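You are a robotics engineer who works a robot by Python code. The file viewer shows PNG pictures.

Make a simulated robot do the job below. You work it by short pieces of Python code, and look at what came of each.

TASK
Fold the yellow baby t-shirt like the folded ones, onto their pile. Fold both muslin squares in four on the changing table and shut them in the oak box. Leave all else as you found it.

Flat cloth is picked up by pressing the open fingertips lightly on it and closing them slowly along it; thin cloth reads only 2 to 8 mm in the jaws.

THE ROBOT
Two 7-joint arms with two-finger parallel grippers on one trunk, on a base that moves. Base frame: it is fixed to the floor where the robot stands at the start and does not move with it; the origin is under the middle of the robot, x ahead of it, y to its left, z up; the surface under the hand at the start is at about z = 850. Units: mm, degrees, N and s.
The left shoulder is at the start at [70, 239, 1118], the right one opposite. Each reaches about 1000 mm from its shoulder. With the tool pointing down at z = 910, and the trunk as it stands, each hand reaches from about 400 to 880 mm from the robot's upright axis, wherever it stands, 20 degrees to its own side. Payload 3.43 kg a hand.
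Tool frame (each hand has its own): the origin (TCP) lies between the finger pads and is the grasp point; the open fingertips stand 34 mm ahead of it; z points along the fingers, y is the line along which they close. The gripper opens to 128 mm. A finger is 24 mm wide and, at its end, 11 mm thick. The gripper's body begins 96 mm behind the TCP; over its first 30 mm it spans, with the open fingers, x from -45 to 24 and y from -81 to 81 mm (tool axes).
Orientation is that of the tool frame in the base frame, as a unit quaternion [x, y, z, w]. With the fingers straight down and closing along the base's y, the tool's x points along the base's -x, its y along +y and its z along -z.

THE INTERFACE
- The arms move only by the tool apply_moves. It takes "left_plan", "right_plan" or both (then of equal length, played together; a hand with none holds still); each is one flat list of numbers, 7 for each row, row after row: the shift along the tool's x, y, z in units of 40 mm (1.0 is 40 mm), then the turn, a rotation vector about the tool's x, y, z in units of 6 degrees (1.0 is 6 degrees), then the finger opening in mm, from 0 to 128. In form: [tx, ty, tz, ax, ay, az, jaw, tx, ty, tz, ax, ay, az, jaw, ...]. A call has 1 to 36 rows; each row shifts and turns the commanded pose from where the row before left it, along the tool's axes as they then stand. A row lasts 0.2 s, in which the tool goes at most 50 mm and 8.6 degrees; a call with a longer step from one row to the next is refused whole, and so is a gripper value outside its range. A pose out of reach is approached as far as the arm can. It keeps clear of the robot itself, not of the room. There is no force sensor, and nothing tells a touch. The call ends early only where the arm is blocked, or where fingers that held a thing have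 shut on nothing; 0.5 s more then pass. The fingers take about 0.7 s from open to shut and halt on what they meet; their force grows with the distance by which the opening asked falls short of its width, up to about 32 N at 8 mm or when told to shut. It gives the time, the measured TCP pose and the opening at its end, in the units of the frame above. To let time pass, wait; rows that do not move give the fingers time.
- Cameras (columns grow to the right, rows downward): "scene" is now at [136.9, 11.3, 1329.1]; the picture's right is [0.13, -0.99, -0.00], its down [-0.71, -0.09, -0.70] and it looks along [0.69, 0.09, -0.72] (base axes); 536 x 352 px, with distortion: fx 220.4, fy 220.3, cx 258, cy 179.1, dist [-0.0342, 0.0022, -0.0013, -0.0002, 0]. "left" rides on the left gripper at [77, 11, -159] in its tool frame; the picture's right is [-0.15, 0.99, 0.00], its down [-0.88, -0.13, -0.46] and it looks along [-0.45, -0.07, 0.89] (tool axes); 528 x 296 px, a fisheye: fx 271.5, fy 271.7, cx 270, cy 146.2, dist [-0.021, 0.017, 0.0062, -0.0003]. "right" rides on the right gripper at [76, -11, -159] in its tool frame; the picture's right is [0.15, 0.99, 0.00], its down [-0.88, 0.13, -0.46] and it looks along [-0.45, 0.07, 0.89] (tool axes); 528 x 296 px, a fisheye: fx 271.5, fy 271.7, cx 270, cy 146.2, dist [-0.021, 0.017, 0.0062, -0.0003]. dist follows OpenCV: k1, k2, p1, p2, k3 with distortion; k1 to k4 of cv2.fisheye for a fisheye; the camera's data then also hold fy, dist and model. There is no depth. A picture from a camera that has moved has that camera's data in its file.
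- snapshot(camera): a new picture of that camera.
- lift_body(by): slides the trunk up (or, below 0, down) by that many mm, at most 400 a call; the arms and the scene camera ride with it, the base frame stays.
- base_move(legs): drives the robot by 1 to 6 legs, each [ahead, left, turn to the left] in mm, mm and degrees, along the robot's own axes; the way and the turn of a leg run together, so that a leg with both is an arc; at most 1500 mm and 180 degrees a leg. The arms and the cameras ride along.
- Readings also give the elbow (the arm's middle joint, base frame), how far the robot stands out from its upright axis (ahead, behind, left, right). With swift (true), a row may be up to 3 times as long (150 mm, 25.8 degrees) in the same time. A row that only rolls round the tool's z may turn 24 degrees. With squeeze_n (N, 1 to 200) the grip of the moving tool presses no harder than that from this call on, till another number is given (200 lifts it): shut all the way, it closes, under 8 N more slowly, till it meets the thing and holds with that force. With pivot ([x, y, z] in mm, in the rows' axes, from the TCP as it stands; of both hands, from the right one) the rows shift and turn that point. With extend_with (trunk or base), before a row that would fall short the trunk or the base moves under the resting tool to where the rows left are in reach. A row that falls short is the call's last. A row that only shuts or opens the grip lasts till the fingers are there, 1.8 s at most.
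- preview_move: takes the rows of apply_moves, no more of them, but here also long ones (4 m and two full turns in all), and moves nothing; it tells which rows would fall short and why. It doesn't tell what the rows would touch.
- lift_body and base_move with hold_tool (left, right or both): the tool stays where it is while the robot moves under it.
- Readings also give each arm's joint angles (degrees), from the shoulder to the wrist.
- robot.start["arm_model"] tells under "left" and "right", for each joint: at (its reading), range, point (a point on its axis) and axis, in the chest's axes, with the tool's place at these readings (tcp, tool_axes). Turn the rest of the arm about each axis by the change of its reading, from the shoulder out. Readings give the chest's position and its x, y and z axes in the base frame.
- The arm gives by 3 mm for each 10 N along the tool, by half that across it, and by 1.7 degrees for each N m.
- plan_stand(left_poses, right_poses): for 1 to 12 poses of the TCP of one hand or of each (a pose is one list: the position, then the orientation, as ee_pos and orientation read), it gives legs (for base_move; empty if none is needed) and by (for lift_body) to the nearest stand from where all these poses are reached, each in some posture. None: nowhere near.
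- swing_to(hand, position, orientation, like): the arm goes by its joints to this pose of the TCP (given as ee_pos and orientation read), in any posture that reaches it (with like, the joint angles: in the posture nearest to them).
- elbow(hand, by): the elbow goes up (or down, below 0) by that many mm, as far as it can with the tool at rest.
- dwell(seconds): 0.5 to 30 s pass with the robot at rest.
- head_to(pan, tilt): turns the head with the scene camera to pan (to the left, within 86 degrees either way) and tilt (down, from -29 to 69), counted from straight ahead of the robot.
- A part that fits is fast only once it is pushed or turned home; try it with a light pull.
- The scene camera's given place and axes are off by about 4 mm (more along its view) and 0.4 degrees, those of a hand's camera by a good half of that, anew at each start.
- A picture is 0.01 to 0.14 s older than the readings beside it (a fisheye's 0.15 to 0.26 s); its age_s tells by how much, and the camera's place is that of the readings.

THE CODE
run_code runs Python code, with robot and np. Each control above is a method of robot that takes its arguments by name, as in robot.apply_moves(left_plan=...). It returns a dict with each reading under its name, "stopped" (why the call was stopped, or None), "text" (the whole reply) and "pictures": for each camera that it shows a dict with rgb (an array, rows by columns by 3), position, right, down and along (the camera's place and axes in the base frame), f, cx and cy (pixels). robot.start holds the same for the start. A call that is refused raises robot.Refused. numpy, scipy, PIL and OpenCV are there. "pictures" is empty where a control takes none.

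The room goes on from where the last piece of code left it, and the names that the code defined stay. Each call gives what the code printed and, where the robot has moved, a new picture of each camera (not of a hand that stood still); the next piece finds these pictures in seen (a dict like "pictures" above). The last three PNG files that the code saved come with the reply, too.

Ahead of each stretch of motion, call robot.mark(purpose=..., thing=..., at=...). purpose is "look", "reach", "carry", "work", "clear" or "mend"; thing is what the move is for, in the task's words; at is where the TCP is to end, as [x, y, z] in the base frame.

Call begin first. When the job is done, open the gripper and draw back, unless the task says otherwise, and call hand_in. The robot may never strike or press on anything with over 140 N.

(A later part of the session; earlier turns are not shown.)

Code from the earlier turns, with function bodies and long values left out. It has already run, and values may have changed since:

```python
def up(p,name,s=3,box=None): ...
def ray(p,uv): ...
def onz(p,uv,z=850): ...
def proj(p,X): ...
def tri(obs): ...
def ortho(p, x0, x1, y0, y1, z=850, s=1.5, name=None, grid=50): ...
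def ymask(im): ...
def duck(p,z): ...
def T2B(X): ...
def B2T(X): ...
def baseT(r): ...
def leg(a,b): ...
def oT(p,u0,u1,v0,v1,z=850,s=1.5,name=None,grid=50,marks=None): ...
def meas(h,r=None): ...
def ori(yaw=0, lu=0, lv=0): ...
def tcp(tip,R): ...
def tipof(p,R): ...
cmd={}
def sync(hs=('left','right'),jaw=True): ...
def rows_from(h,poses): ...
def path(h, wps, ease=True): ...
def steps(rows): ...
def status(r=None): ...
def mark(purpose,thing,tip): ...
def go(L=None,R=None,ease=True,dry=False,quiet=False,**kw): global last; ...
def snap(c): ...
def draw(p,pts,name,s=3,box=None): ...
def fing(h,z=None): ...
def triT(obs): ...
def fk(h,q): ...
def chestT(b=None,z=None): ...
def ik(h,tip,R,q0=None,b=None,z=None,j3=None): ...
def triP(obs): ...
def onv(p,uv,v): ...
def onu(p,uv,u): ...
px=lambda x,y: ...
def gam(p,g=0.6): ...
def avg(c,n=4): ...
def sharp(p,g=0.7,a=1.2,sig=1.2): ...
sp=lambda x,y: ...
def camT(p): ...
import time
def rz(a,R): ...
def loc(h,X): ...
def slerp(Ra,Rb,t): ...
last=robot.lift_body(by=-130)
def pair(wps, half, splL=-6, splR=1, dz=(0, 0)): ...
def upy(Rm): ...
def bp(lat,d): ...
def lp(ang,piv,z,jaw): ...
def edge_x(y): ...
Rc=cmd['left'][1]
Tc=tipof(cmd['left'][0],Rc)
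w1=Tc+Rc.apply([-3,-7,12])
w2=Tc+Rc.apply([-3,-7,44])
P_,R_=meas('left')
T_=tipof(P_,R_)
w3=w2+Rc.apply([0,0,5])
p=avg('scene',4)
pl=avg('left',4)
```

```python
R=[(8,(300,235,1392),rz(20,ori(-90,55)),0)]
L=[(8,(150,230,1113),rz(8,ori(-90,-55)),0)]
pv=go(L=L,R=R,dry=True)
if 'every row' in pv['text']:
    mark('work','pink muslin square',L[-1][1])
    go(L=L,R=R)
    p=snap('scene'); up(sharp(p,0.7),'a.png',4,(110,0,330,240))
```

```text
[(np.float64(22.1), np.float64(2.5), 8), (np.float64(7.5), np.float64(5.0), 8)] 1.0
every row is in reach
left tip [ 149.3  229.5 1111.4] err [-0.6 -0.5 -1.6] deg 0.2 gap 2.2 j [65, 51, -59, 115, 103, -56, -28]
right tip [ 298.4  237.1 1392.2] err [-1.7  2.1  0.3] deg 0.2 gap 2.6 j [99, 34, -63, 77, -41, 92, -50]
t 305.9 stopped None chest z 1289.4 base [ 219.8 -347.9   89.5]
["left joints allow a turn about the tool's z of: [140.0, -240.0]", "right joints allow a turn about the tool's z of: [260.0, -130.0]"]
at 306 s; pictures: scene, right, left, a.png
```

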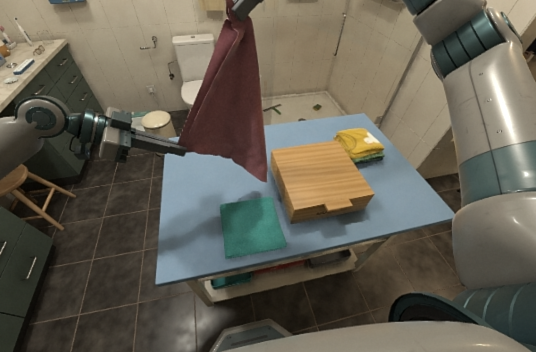

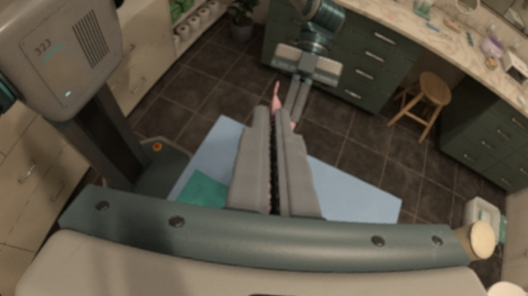

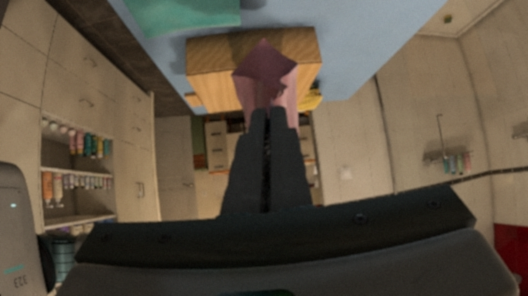

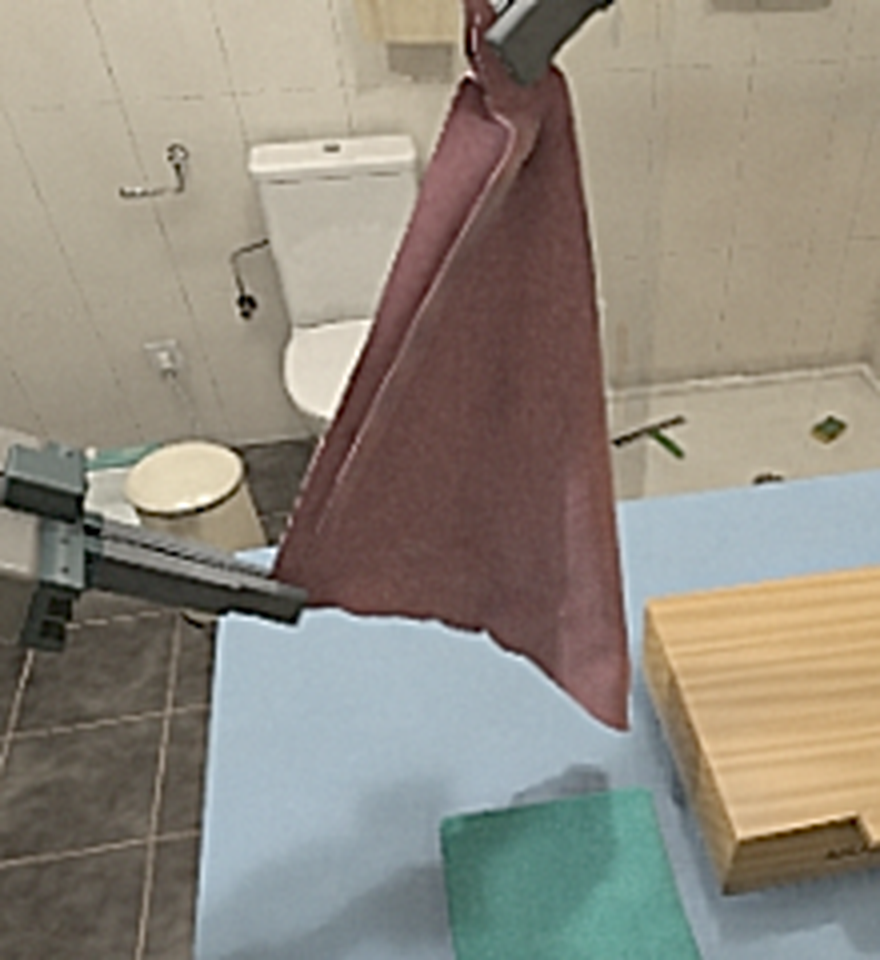

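```python
w4=w3+Rc.apply([0,0,-7])
mark('mend','pink muslin square',w4)
go(L=[(9,w4,Rc,0)],R=[(9,(290,205,1395),rz(-20,ori(-90,60)),0)])
time.sleep(1.5)
go(L=[(3,None,None,16)])
time.sleep(2.0)
p=avg('scene',5); pl=avg('left',5)
draw(sharp(p,0.5),fing('left'),'a.png',22,(215,132,255,178))
draw(sharp(pl,0.5),fing('left'),'b.png',9,(225,70,315,190))
```

```text
left tip [ 268.9  195.3 1070.2] err [-0.1 -0.7 -1.7] deg 0.2 gap 2.2 j [48, 42, -61, 126, 63, -34, 2]
right tip [ 289.6  206.3 1395.2] err [-0.4  1.4  0.2] deg 0.3 gap 3.0 j [107, 52, -70, 115, -65, 54, 0]
t 308.9 stopped None chest z 1288.4 base [ 219.8 -347.9   89.5]
["left joints allow a turn about the tool's z of: [320.0, -200.0]", "right joints allow a turn about the tool's z of: [240.0, -180.0]"]
left tip [ 268.5  195.3 1070.3] err [-0.6 -0.5 -1.6] deg 0.3 gap 16.3 j [48, 42, -61, 126, 63, -34, 2]
right tip [ 289.4  206.6 1394.7] err [-0.5  1.8 -0.2] deg 0.4 gap 3.0 j [107, 52, -70, 115, -65, 54, 0]
t 311.7 stopped None chest z 1288.4 base [ 219.8 -347.9   89.5]
["left joints allow a turn about the tool's z of: [320.0, -200.0]"]
at 312 s; pictures: scene, right, left, a.png, b.png
```

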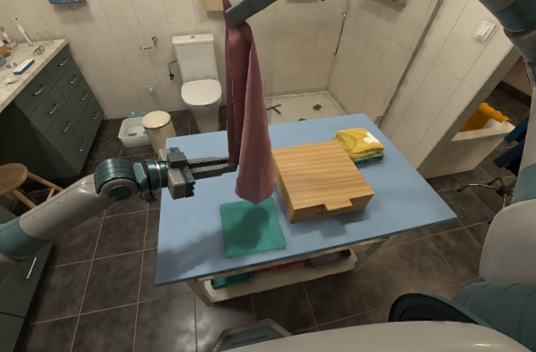

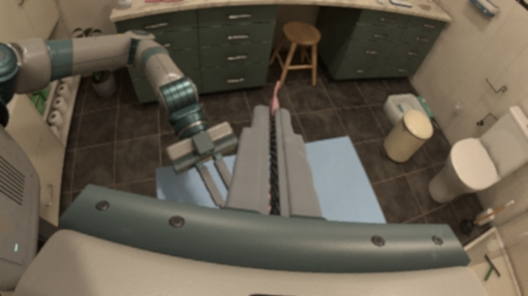

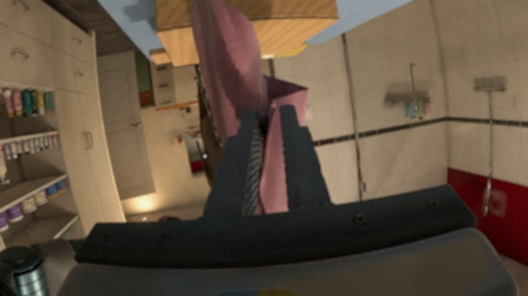

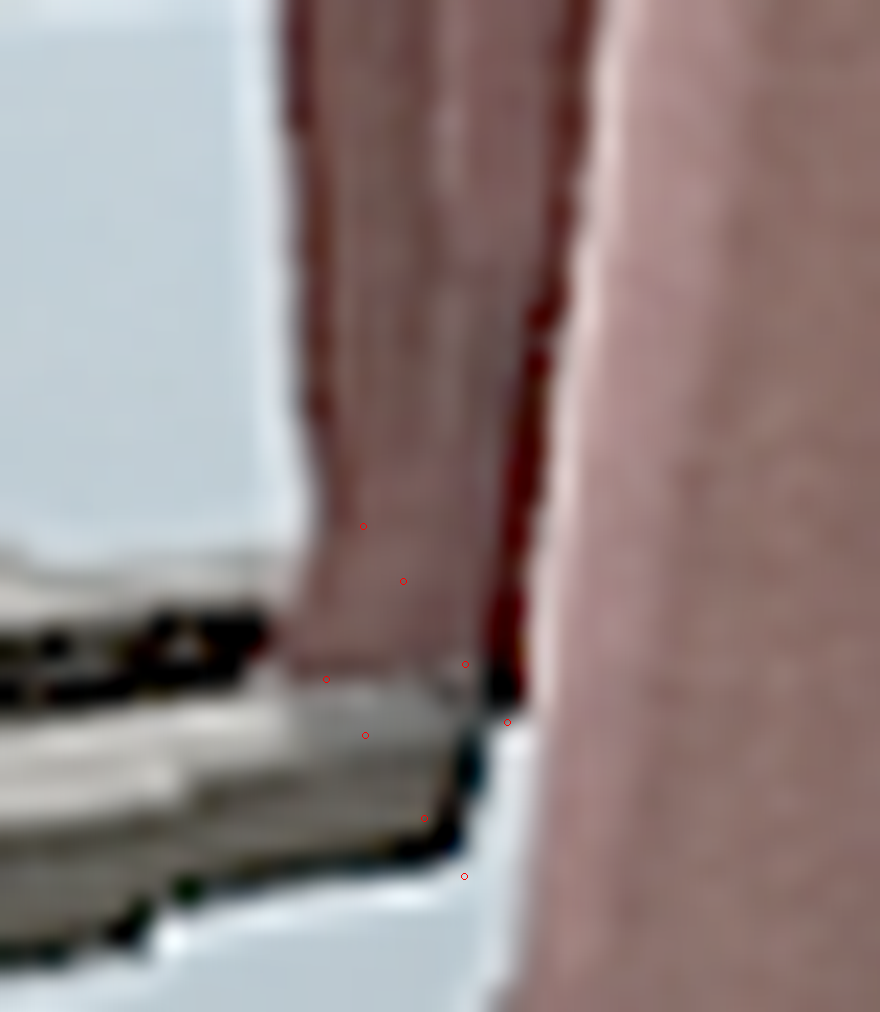

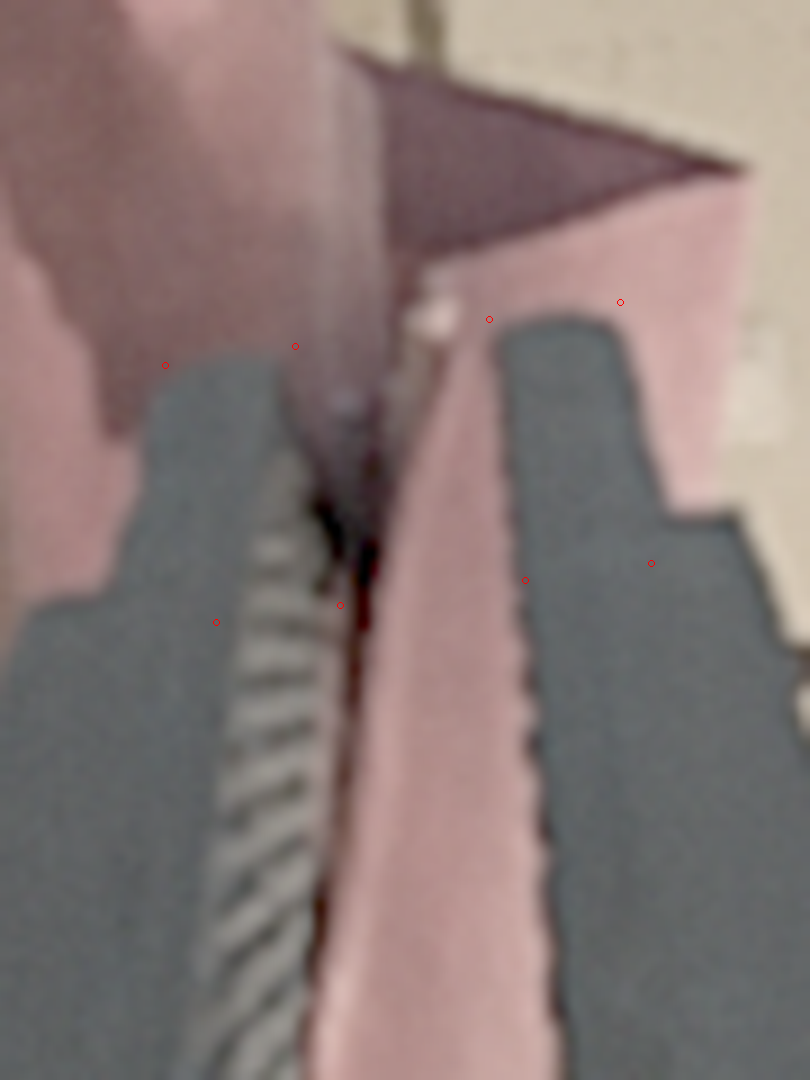

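```python
up(sharp(p,0.45,a=2.0),'c.png',12,(215,90,255,178))
w5=w4+Rc.apply([0,-2,-7])
mark('mend','pink muslin square',w5)
go(L=[(3,w5,None,24)])
time.sleep(2.3)
p=avg('scene',8); pl=avg('left',6)
draw(sharp(p,0.45,a=2.0),fing('left'),'a.png',16,(215,112,255,178))
draw(sharp(pl,0.5),fing('left'),'b.png',9,(225,70,315,190))
```

```text
left tip [ 263.   191.3 1072.6] err [-0.4 -0.7 -1.3] deg 0.4 gap 24.4 j [48, 43, -61, 127, 64, -34, 2]
right tip [ 289.5  206.7 1394.7] err [-0.5  1.9 -0.2] deg 0.4 gap 3.0 j [107, 52, -70, 115, -65, 54, 0]
t 313.3 stopped None chest z 1288.4 base [ 219.8 -347.9   89.5]
["left joints allow a turn about the tool's z of: [320.0, -200.0]"]
at 313 s; pictures: scene, left, c.png, a.png, b.png
```

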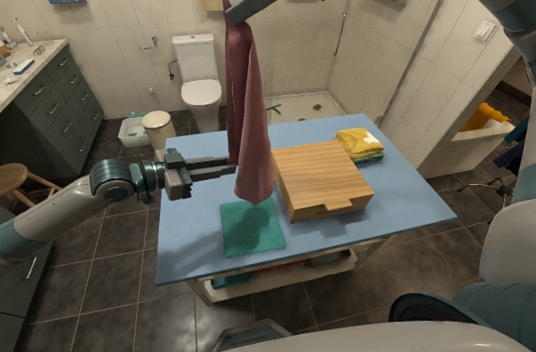

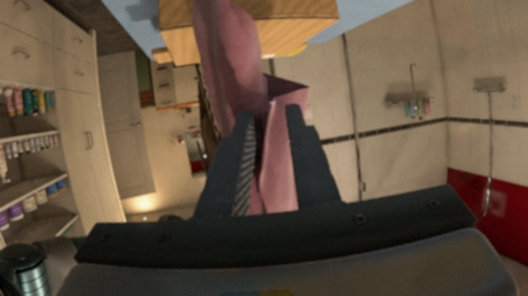

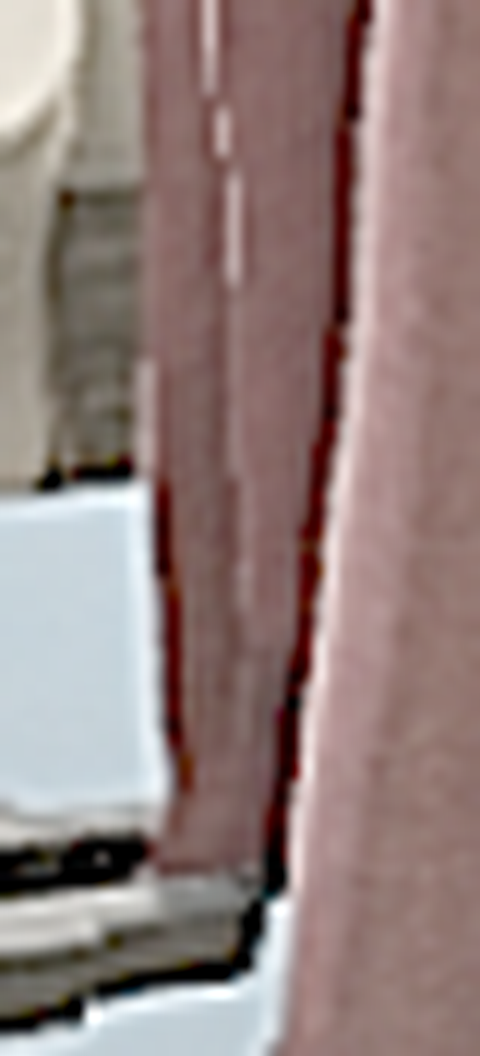

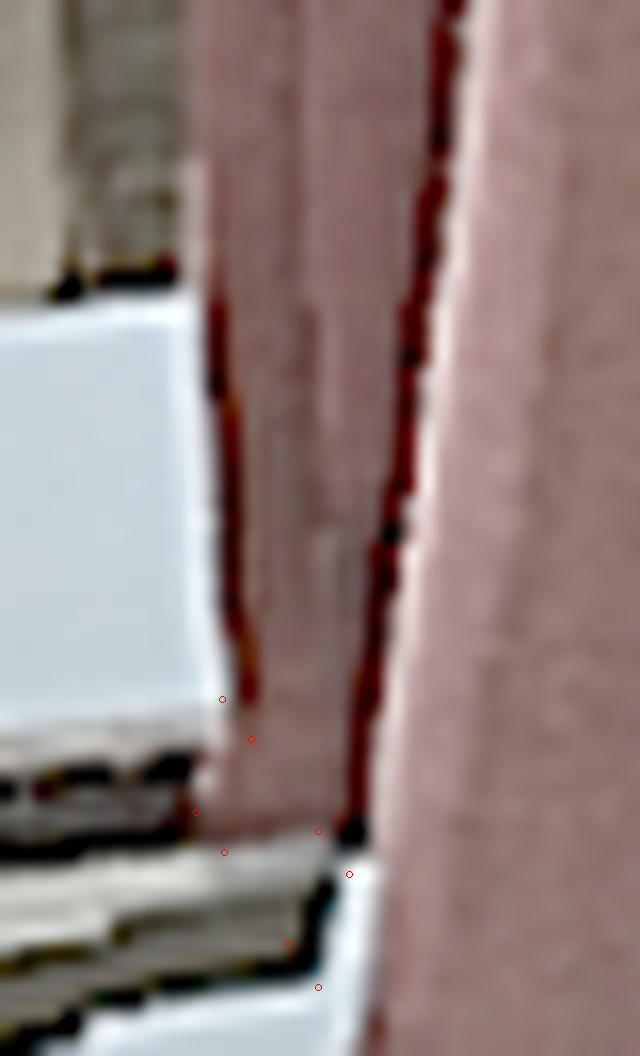

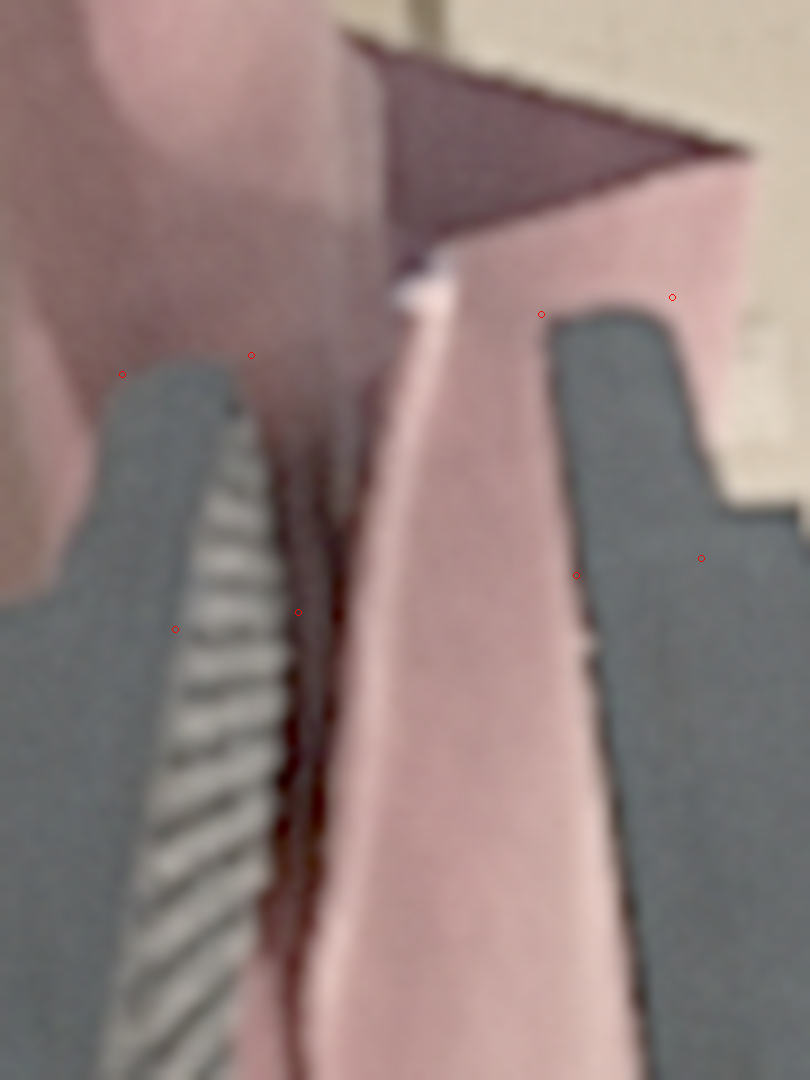

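```python
w6=w5+Rc.apply([0,2,-0.5])
R6=rz(4,ori(-90,-72))
mark('reach','pink muslin square',w6)
go(L=[(2,w6,R6,22),(2,None,None,22),(3,None,None,0),(1,None,None,0)])
if last['left_finger_gap']>0.8:
    R=[(8,(300,235,1392),rz(20,ori(-90,55)),0)]
    L=[(8,(145,230,1113),rz(4,ori(-90,-55)),0)]
    mark('work','pink muslin square',L[-1][1])
    go(L=L,R=R)
p=snap('scene'); up(sharp(p,0.7),'a.png',4,(110,0,330,240))
```

```text
left tip [ 261.9  193.5 1072.2] err [-0.4 -0.2 -1.9] deg 0.1 gap 1.9 j [54, 43, -64, 116, 102, -36, -37]
right tip [ 289.4  206.6 1394.7] err [-0.5  1.8 -0.2] deg 0.4 gap 3.0 j [107, 52, -70, 115, -65, 54, 0]
t 315.5 stopped None chest z 1287.8 base [ 219.8 -347.9   89.5]
["left joints allow a turn about the tool's z of: [130.0, -260.0]"]
left tip [ 143.7  230.4 1111.4] err [-1.3  0.5 -1.6] deg 0.2 gap 1.9 j [68, 52, -63, 112, 110, -56, -36]
right tip [ 298.1  236.8 1391.4] err [-1.9  1.9 -0.7] deg 0.3 gap 2.6 j [99, 34, -62, 77, -41, 92, -49]
t 318.2 stopped None chest z 1288.2 base [ 219.8 -347.9   89.5]
["left joints allow a turn about the tool's z of: [140.0, -250.0]", "right joints allow a turn about the tool's z of: [260.0, -130.0]"]
at 319 s; pictures: scene, right, left, a.png
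```

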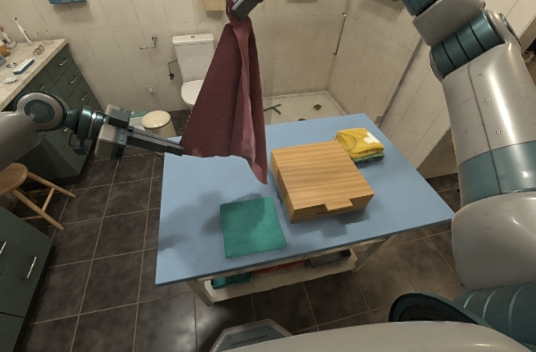

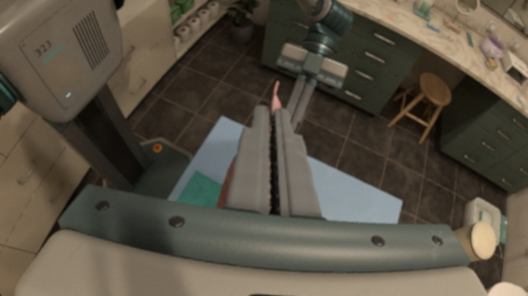

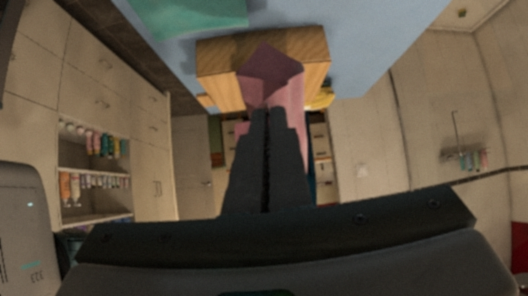

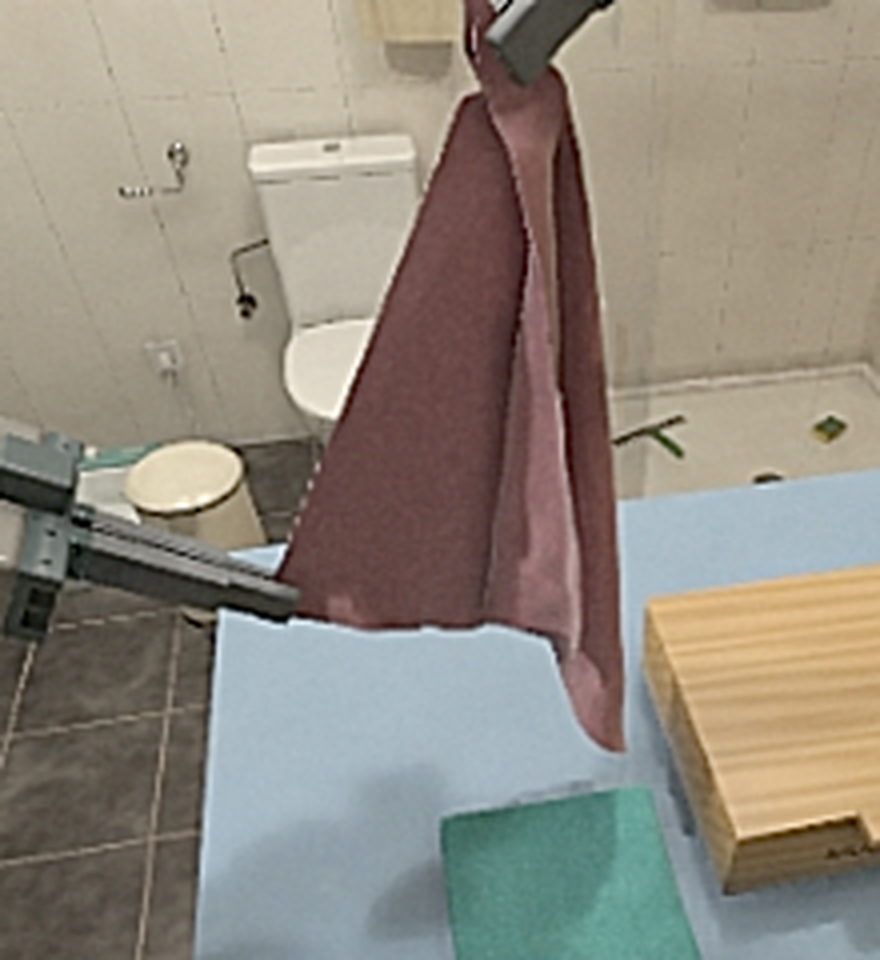

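```python
R=[(8,(330,270,1365),rz(65,ori(-90,35)),0),(9,(366,300,1232),ori(15,5,5),0)]
L=[(8,(66,268,1200),ori(-90,-35),0),(9,(48,300,1246),ori(-90,-15),0)]
pv=go(L=L,R=R,dry=True)
if 'every row' in pv['text']:
    mark('work','pink muslin square',R[-1][1])
    go(L=L,R=R)
    time.sleep(1.5)
    p=avg('scene',3); up(sharp(p,0.7),'a.png',4,(90,50,340,270))
```

```text
[(np.float64(21.4), np.float64(2.5), 17), (np.float64(20.7), np.float64(6.1), 17)] 1.0
right hand would fall short: row 7, 8 (row 7: joint 6 at its end (1 is at the shoulder); short by 7.0 mm and 6.0 degrees; another posture of the arm reaches the last pose; with extend_with the robot looks for a place from which the rows are in reach)
at 322 s; pictures: scene
```

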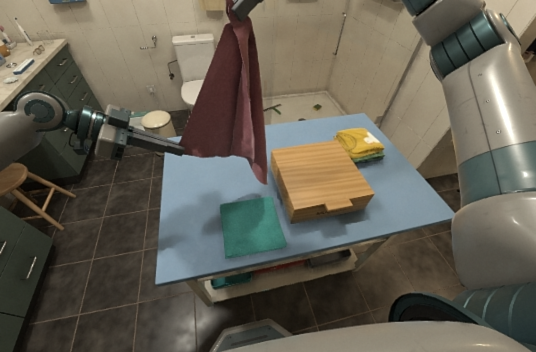

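```python
R=[(8,(330,270,1362),ori(-40,30,8),0),(9,(366,300,1232),ori(15,5,3),0)]
L=[(8,(66,268,1198),ori(-90,-35),0),(9,(48,300,1246),ori(-90,-15),0)]
pv=go(L=L,R=R,dry=True)
if 'every row' in pv['text']:
    mark('work','pink muslin square',R[-1][1])
    go(L=L,R=R)
    time.sleep(1.5)
    p=avg('scene',3); up(sharp(p,0.7),'a.png',4,(90,50,340,270))
```

```text
[(np.float64(21.1), np.float64(2.5), 17), (np.float64(20.2), np.float64(6.6), 17)] 1.0
every row is in reach
left tip [  47.2  300.8 1243.3] err [-0.8  0.8 -2.7] deg 0.2 gap 1.9 j [100, 36, -72, 85, 106, -102, -35]
right tip [ 364.3  302.  1232.5] err [-1.8  2.   0.5] deg 0.1 gap 3.0 j [108, 27, -86, 80, -71, 102, -139]
t 326.0 stopped None chest z 1289.0 base [ 219.8 -347.9   89.5]
["left joints allow a turn about the tool's z of: [130.0, -230.0]", "right joints allow a turn about the tool's z of: [330.0, -30.0]"]
at 328 s; pictures: scene, right, left, a.png
```

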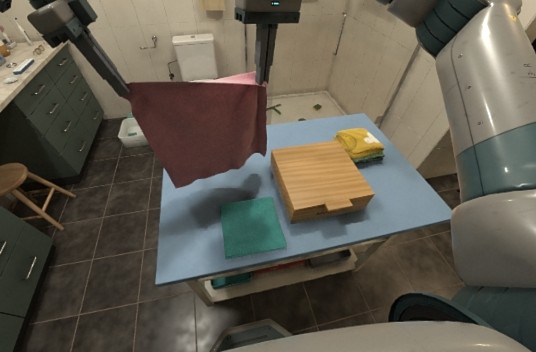

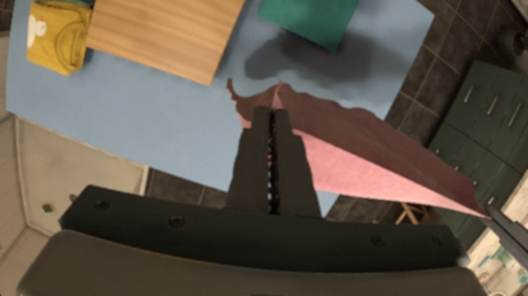

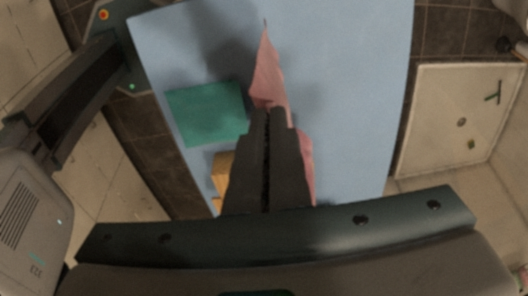

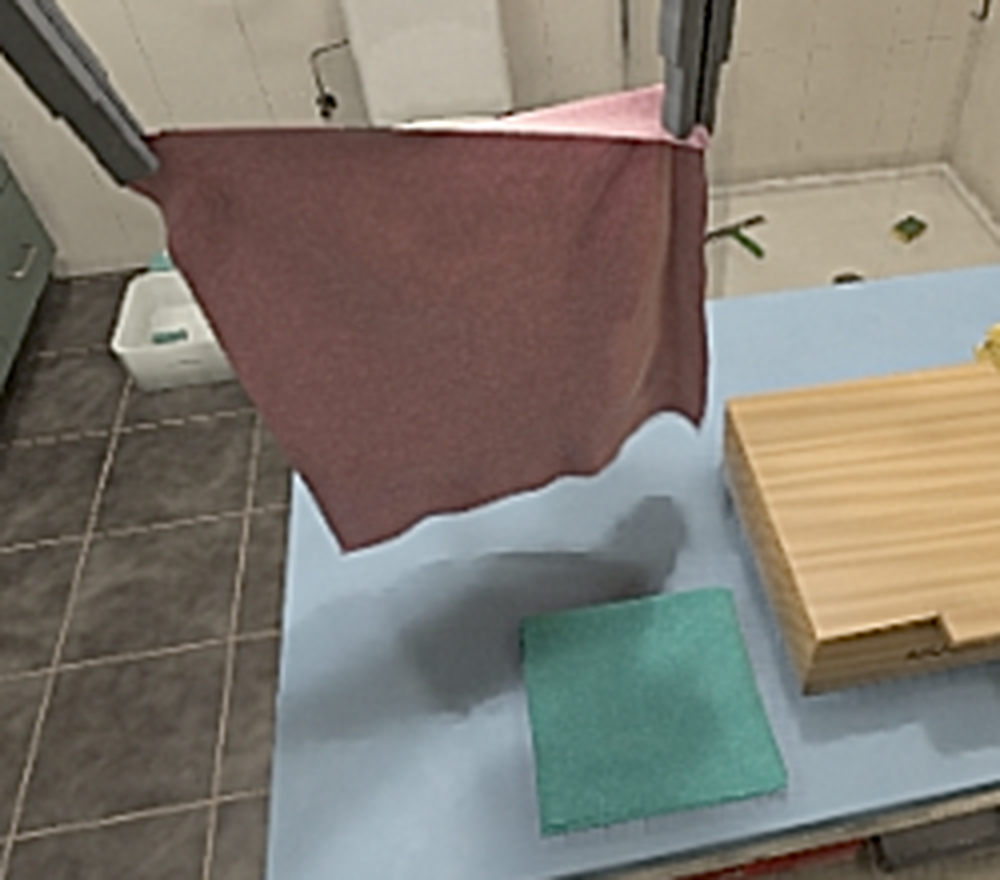

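```python
time.sleep(2)
p=avg('scene',5); pr=avg('right',5); pl=avg('left',5)
up(sharp(pr,0.7),'b.png',5,(200,50,420,230))
up(sharp(p,0.6),'a.png',9,(200,55,290,180))
print(triP([(p,(264.7,156.5)),(pr,(230,79))]))
print(triP([(p,(175.7,187.7)),(pl,(265,19))]))
print(triP([(p,(257,152.5)),(pr,(241,98))]))
```

```text
(array([393.1, 346.3, 926.9]), [array([-0.5, -0.1]), array([-0.7, -0.6])])
(array([ 65.1, 301.2, 885.6]), [array([-0.2,  0.2]), array([0.3, 0.3])])
(array([365. , 370. , 932.6]), [array([-1.6, -0.5]), array([-2.3, -2.4])])
at 328 s; pictures: b.png, a.png
```

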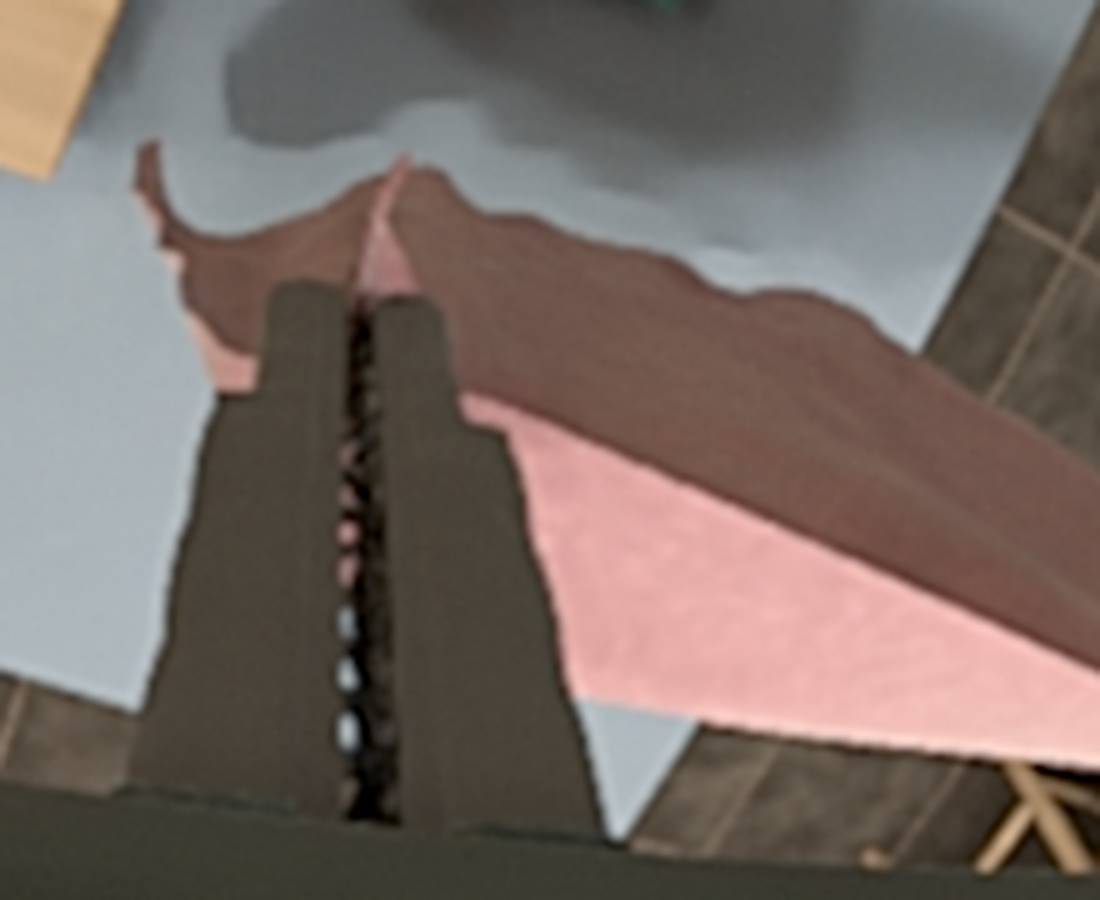

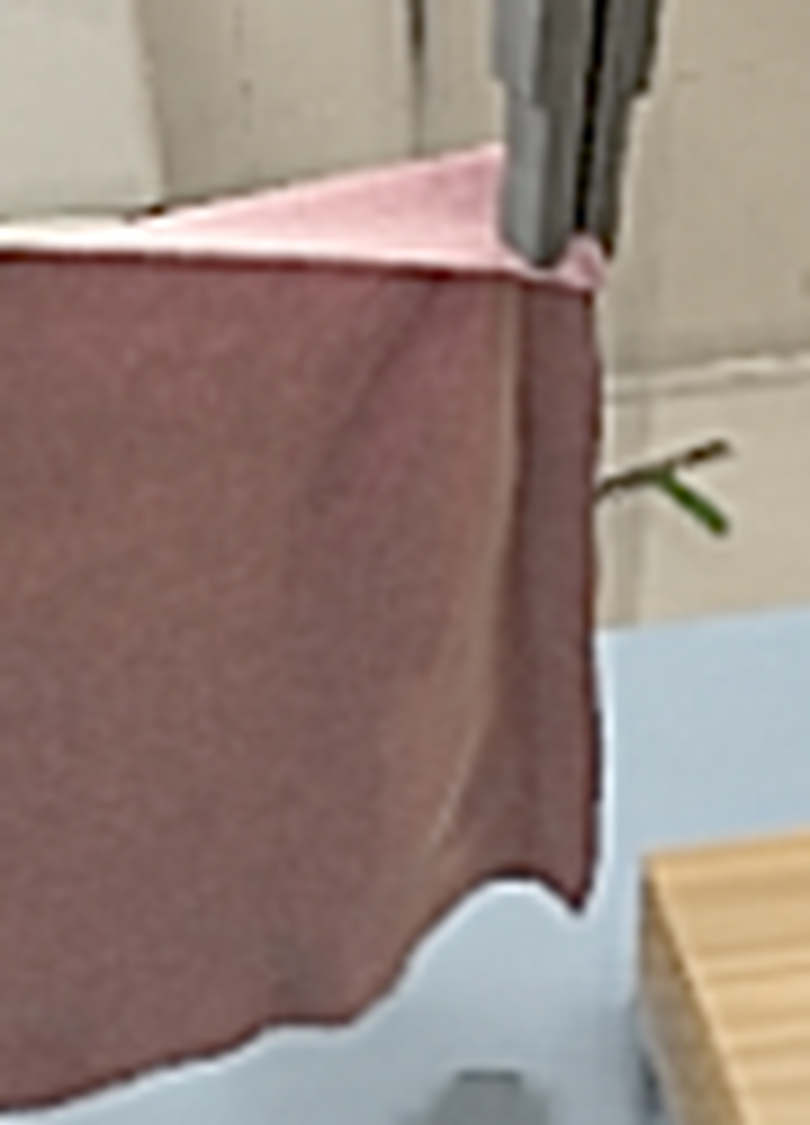

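```python
RR3=ori(17,5,-18); RL3=ori(-90,-15,-18)
L=[(6,(22,215,1248),ori(-90,-15,0),0),(4,(18,255,1205),ori(-90,-15,-3),0),(15,(16,530,992),RL3,0)]
R=[(6,(336,212,1230),ori(15,5,2),0),(4,(332,250,1188),ori(15,5,-2),0),(15,(330,522,982),RR3,0)]
pv=go(L=L,R=R,dry=True)
if 'every row' in pv['text']:
    mark('work','pink muslin square',R[-1][1])
    go(L=L,R=R)
    p=avg('scene',3); up(sharp(p,0.8),'a.png',5,(120,80,340,270))
    oT(p,-50,500,100,635,850,1.6,'b.png')
```

```text
[(np.float64(30.8), np.float64(1.0), 25), (np.float64(30.3), np.float64(1.1), 25)] 1.0
every row is in reach
left tip [ 15.7 529.3 989.4] err [-0.3 -0.5 -2.5] deg 0.4 gap 1.9 j [81, 25, -77, 51, 84, -70, -66]
right tip [329.4 522.7 981.4] err [-0.7  0.8 -0.6] deg 0.3 gap 3.0 j [87, 13, -93, 50, -98, 68, -159]
t 334.3 stopped None chest z 1289.1 base [ 219.8 -347.9   89.5]
["left joints allow a turn about the tool's z of: [100.0, -240.0]", "right joints allow a turn about the tool's z of: [330.0, -10.0]"]
at 335 s; pictures: scene, right, left, a.png, b.png
```

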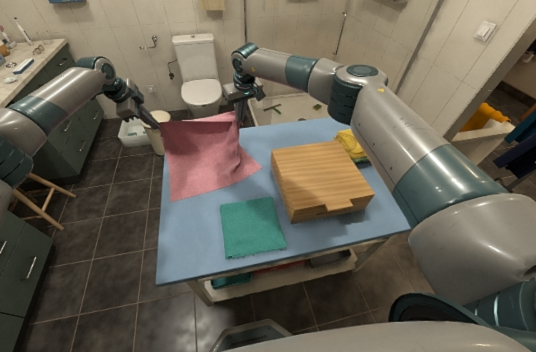

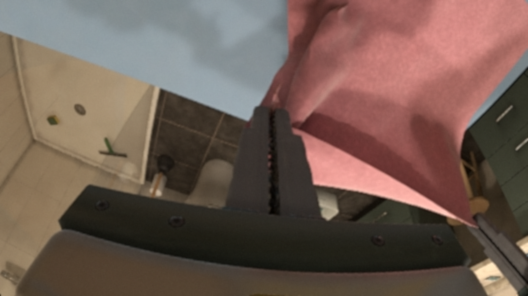

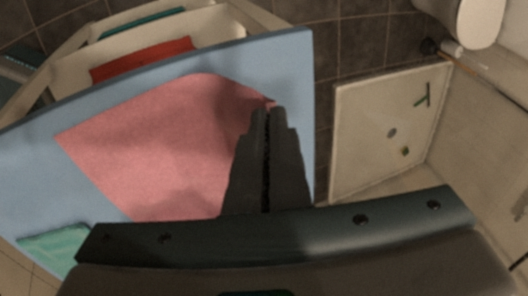

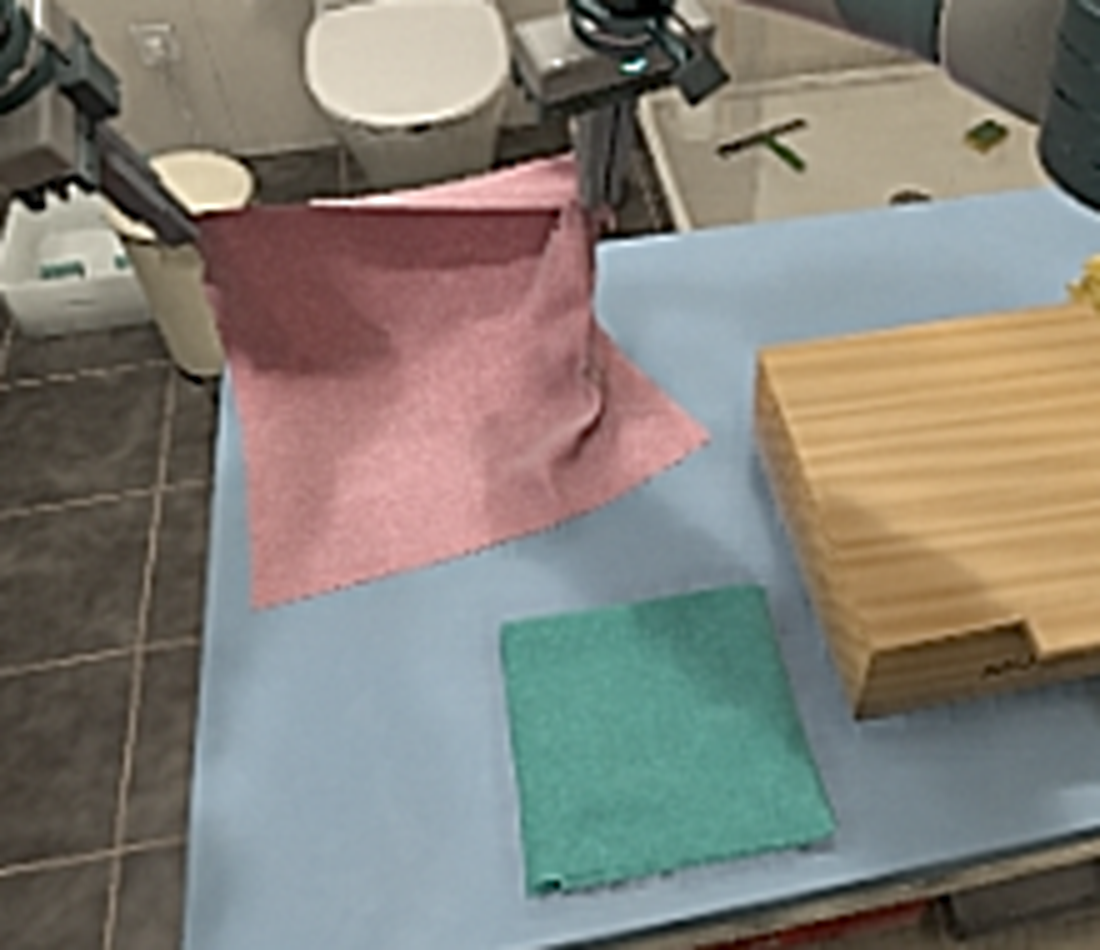

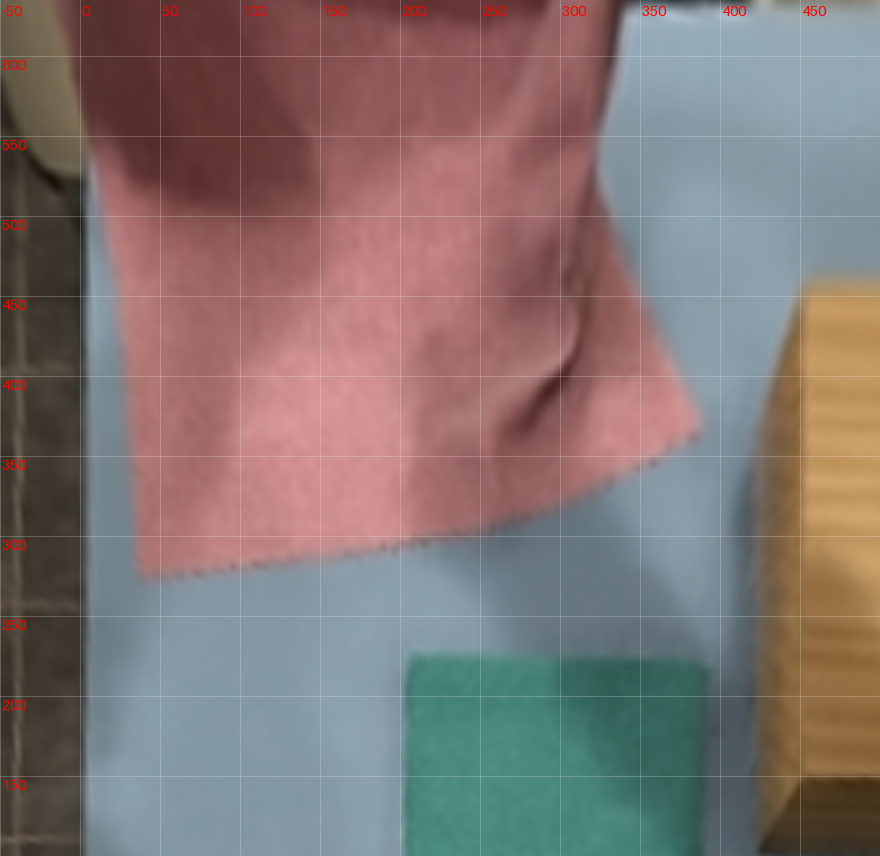

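```python
L=[(7,(20,400,1170),ori(-90,-15,-8),0),(8,(26,235,1250),ori(-90,-15,0),0)]
R=[(7,(331,398,1135),ori(8,10,-4),0),(8,(332,235,1196),ori(-5,14,8),0)]
pv=go(L=L,R=R,dry=True)
if 'every row' in pv['text']:
    mark('mend','pink muslin square',R[-1][1])
    go(L=L,R=R)
    time.sleep(2.2)
    p=avg('scene',3); up(sharp(p,0.7),'a.png',4,(90,50,340,270))
    pr=avg('right',3); up(sharp(pr,0.7),'b.png',3,(180,0,528,260))
```

```text
[(np.float64(41.8), np.float64(1.4), 15), (np.float64(37.0), np.float64(2.6), 15)] 1.0
every row is in reach
left tip [  25.9  234.5 1248.4] err [-0.3 -0.5 -1.6] deg 0.4 gap 1.9 j [100, 44, -70, 99, 110, -102, -28]
right tip [ 331.1  235.5 1196.7] err [-0.8  0.8  0.6] deg 0.5 gap 2.6 j [102, 33, -83, 93, -65, 94, -111]
t 338.1 stopped None chest z 1288.7 base [ 219.8 -347.9   89.5]
["left joints allow a turn about the tool's z of: [140.0, -210.0]", "right joints allow a turn about the tool's z of: [310.0, -60.0]"]
at 340 s; pictures: scene, right, left, a.png, b.png
```

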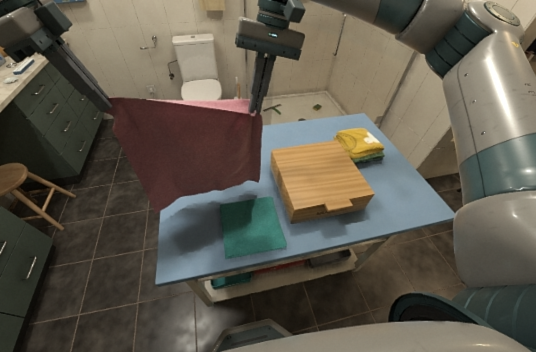

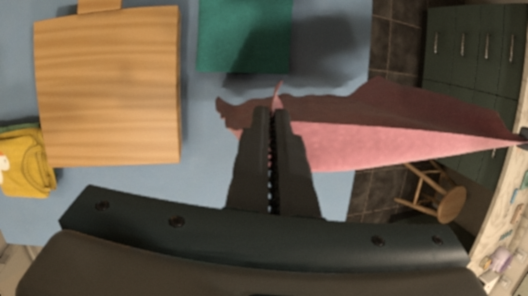

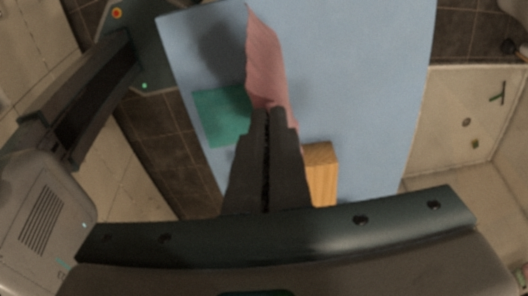

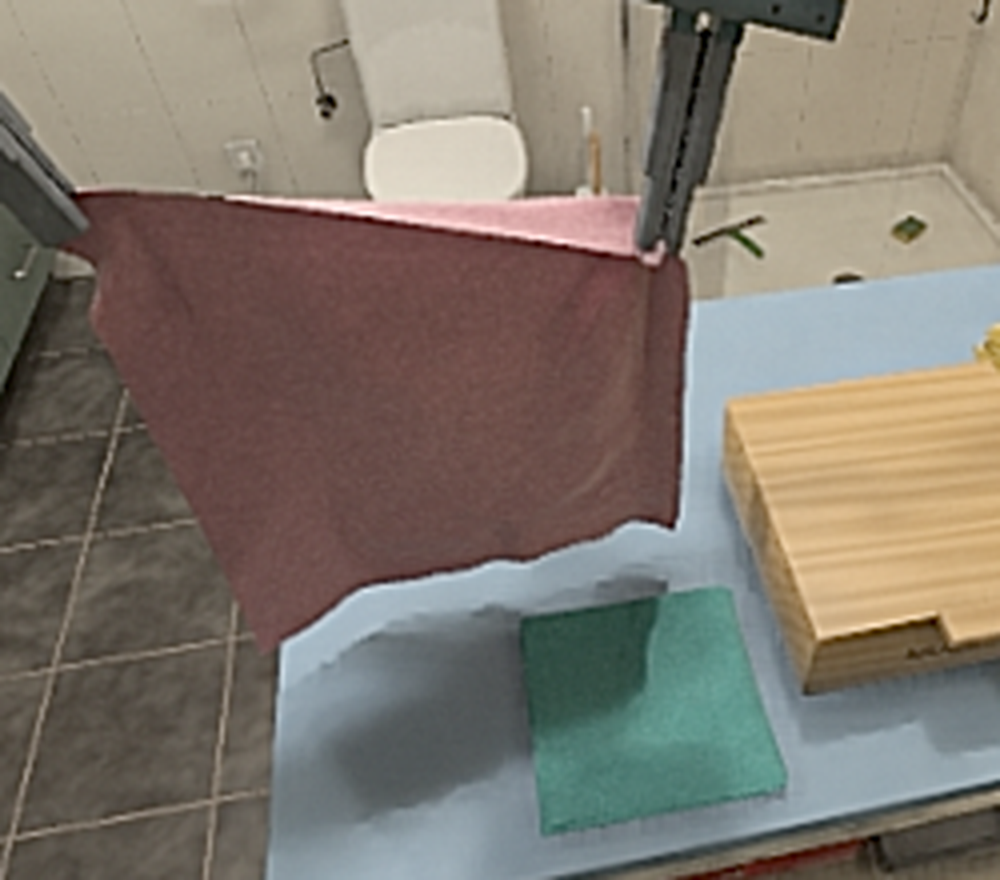

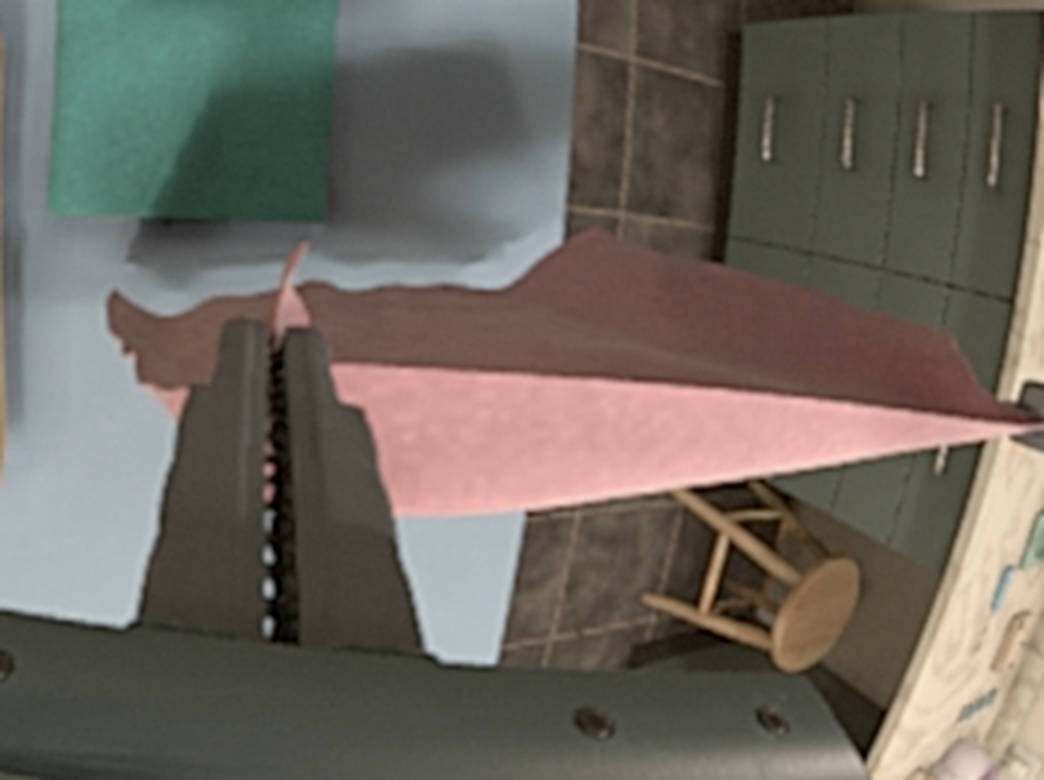

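```python
time.sleep(2)
p=avg('scene',5); pr=avg('right',5)
up(sharp(p,0.7),'a.png',7,(140,160,290,230))
print(triP([(p,(259.3,181.8)),(pr,(218,97))]))
print(triP([(p,(157,213)),(pr,(379,76))]))
print(onz(camT(pr),[(235,105),(260,98),(300,95),(347,96)],890).round(0))
```

```text
(array([352.1, 260.7, 893.8]), [array([-0.9, -0.2]), array([-1.7, -0.7])])
(array([  8.9, 203.6, 898.7]), [array([-1.2, -0.7]), array([-1.6, -1. ])])
[[316. 278. 890.]
 [268. 265. 890.]
 [187. 258. 890.]
 [ 78. 256. 890.]]
at 340 s; pictures: a.png
```

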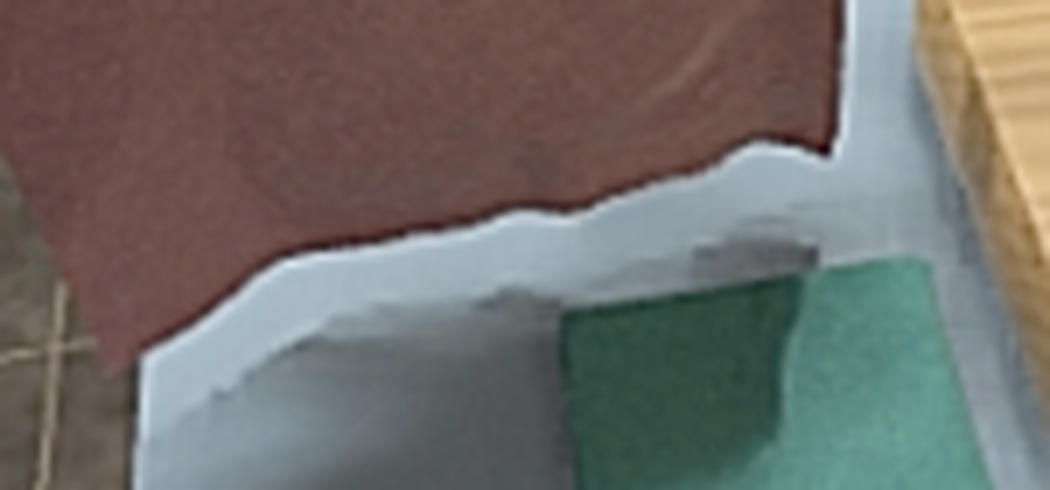

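```python
RR3=ori(-5,14,-10); RL3=ori(-90,-15,-16)
L=[(4,(54,215,1232),ori(-90,-15,0),0),(3,(56,245,1200),ori(-90,-15,-2),0),(15,(56,520,1016),RL3,0)]
R=[(4,(360,213,1178),ori(-5,14,8),0),(3,(362,243,1146),ori(-5,14,6),0),(15,(362,510,962),RR3,0)]
pv=go(L=L,R=R,dry=True)
if 'every row' in pv['text']:
    mark('work','pink muslin square',R[-1][1])
    go(L=L,R=R)
    p=avg('scene',3); up(sharp(p,0.8),'a.png',5,(120,80,340,270))
    oT(p,-50,500,100,635,850,1.6,'b.png')
```

```text
[(np.float64(29.3), np.float64(0.9), 22), (np.float64(28.5), np.float64(1.1), 22)] 1.0
every row is in reach
left tip [  56.8  519.6 1013.3] err [ 0.6 -0.2 -2.6] deg 0.5 gap 1.9 j [83, 22, -76, 52, 84, -74, -62]
right tip [362.  510.7 961. ] err [-0.1  0.9 -1. ] deg 0.6 gap 2.6 j [84, 14, -87, 40, -86, 72, -152]
t 345.2 stopped None chest z 1289.0 base [ 219.8 -347.9   89.5]
["left joints allow a turn about the tool's z of: [110.0, -230.0]", "right joints allow a turn about the tool's z of: [320.0, -20.0]"]
at 345 s; pictures: scene, right, left, a.png, b.png
```

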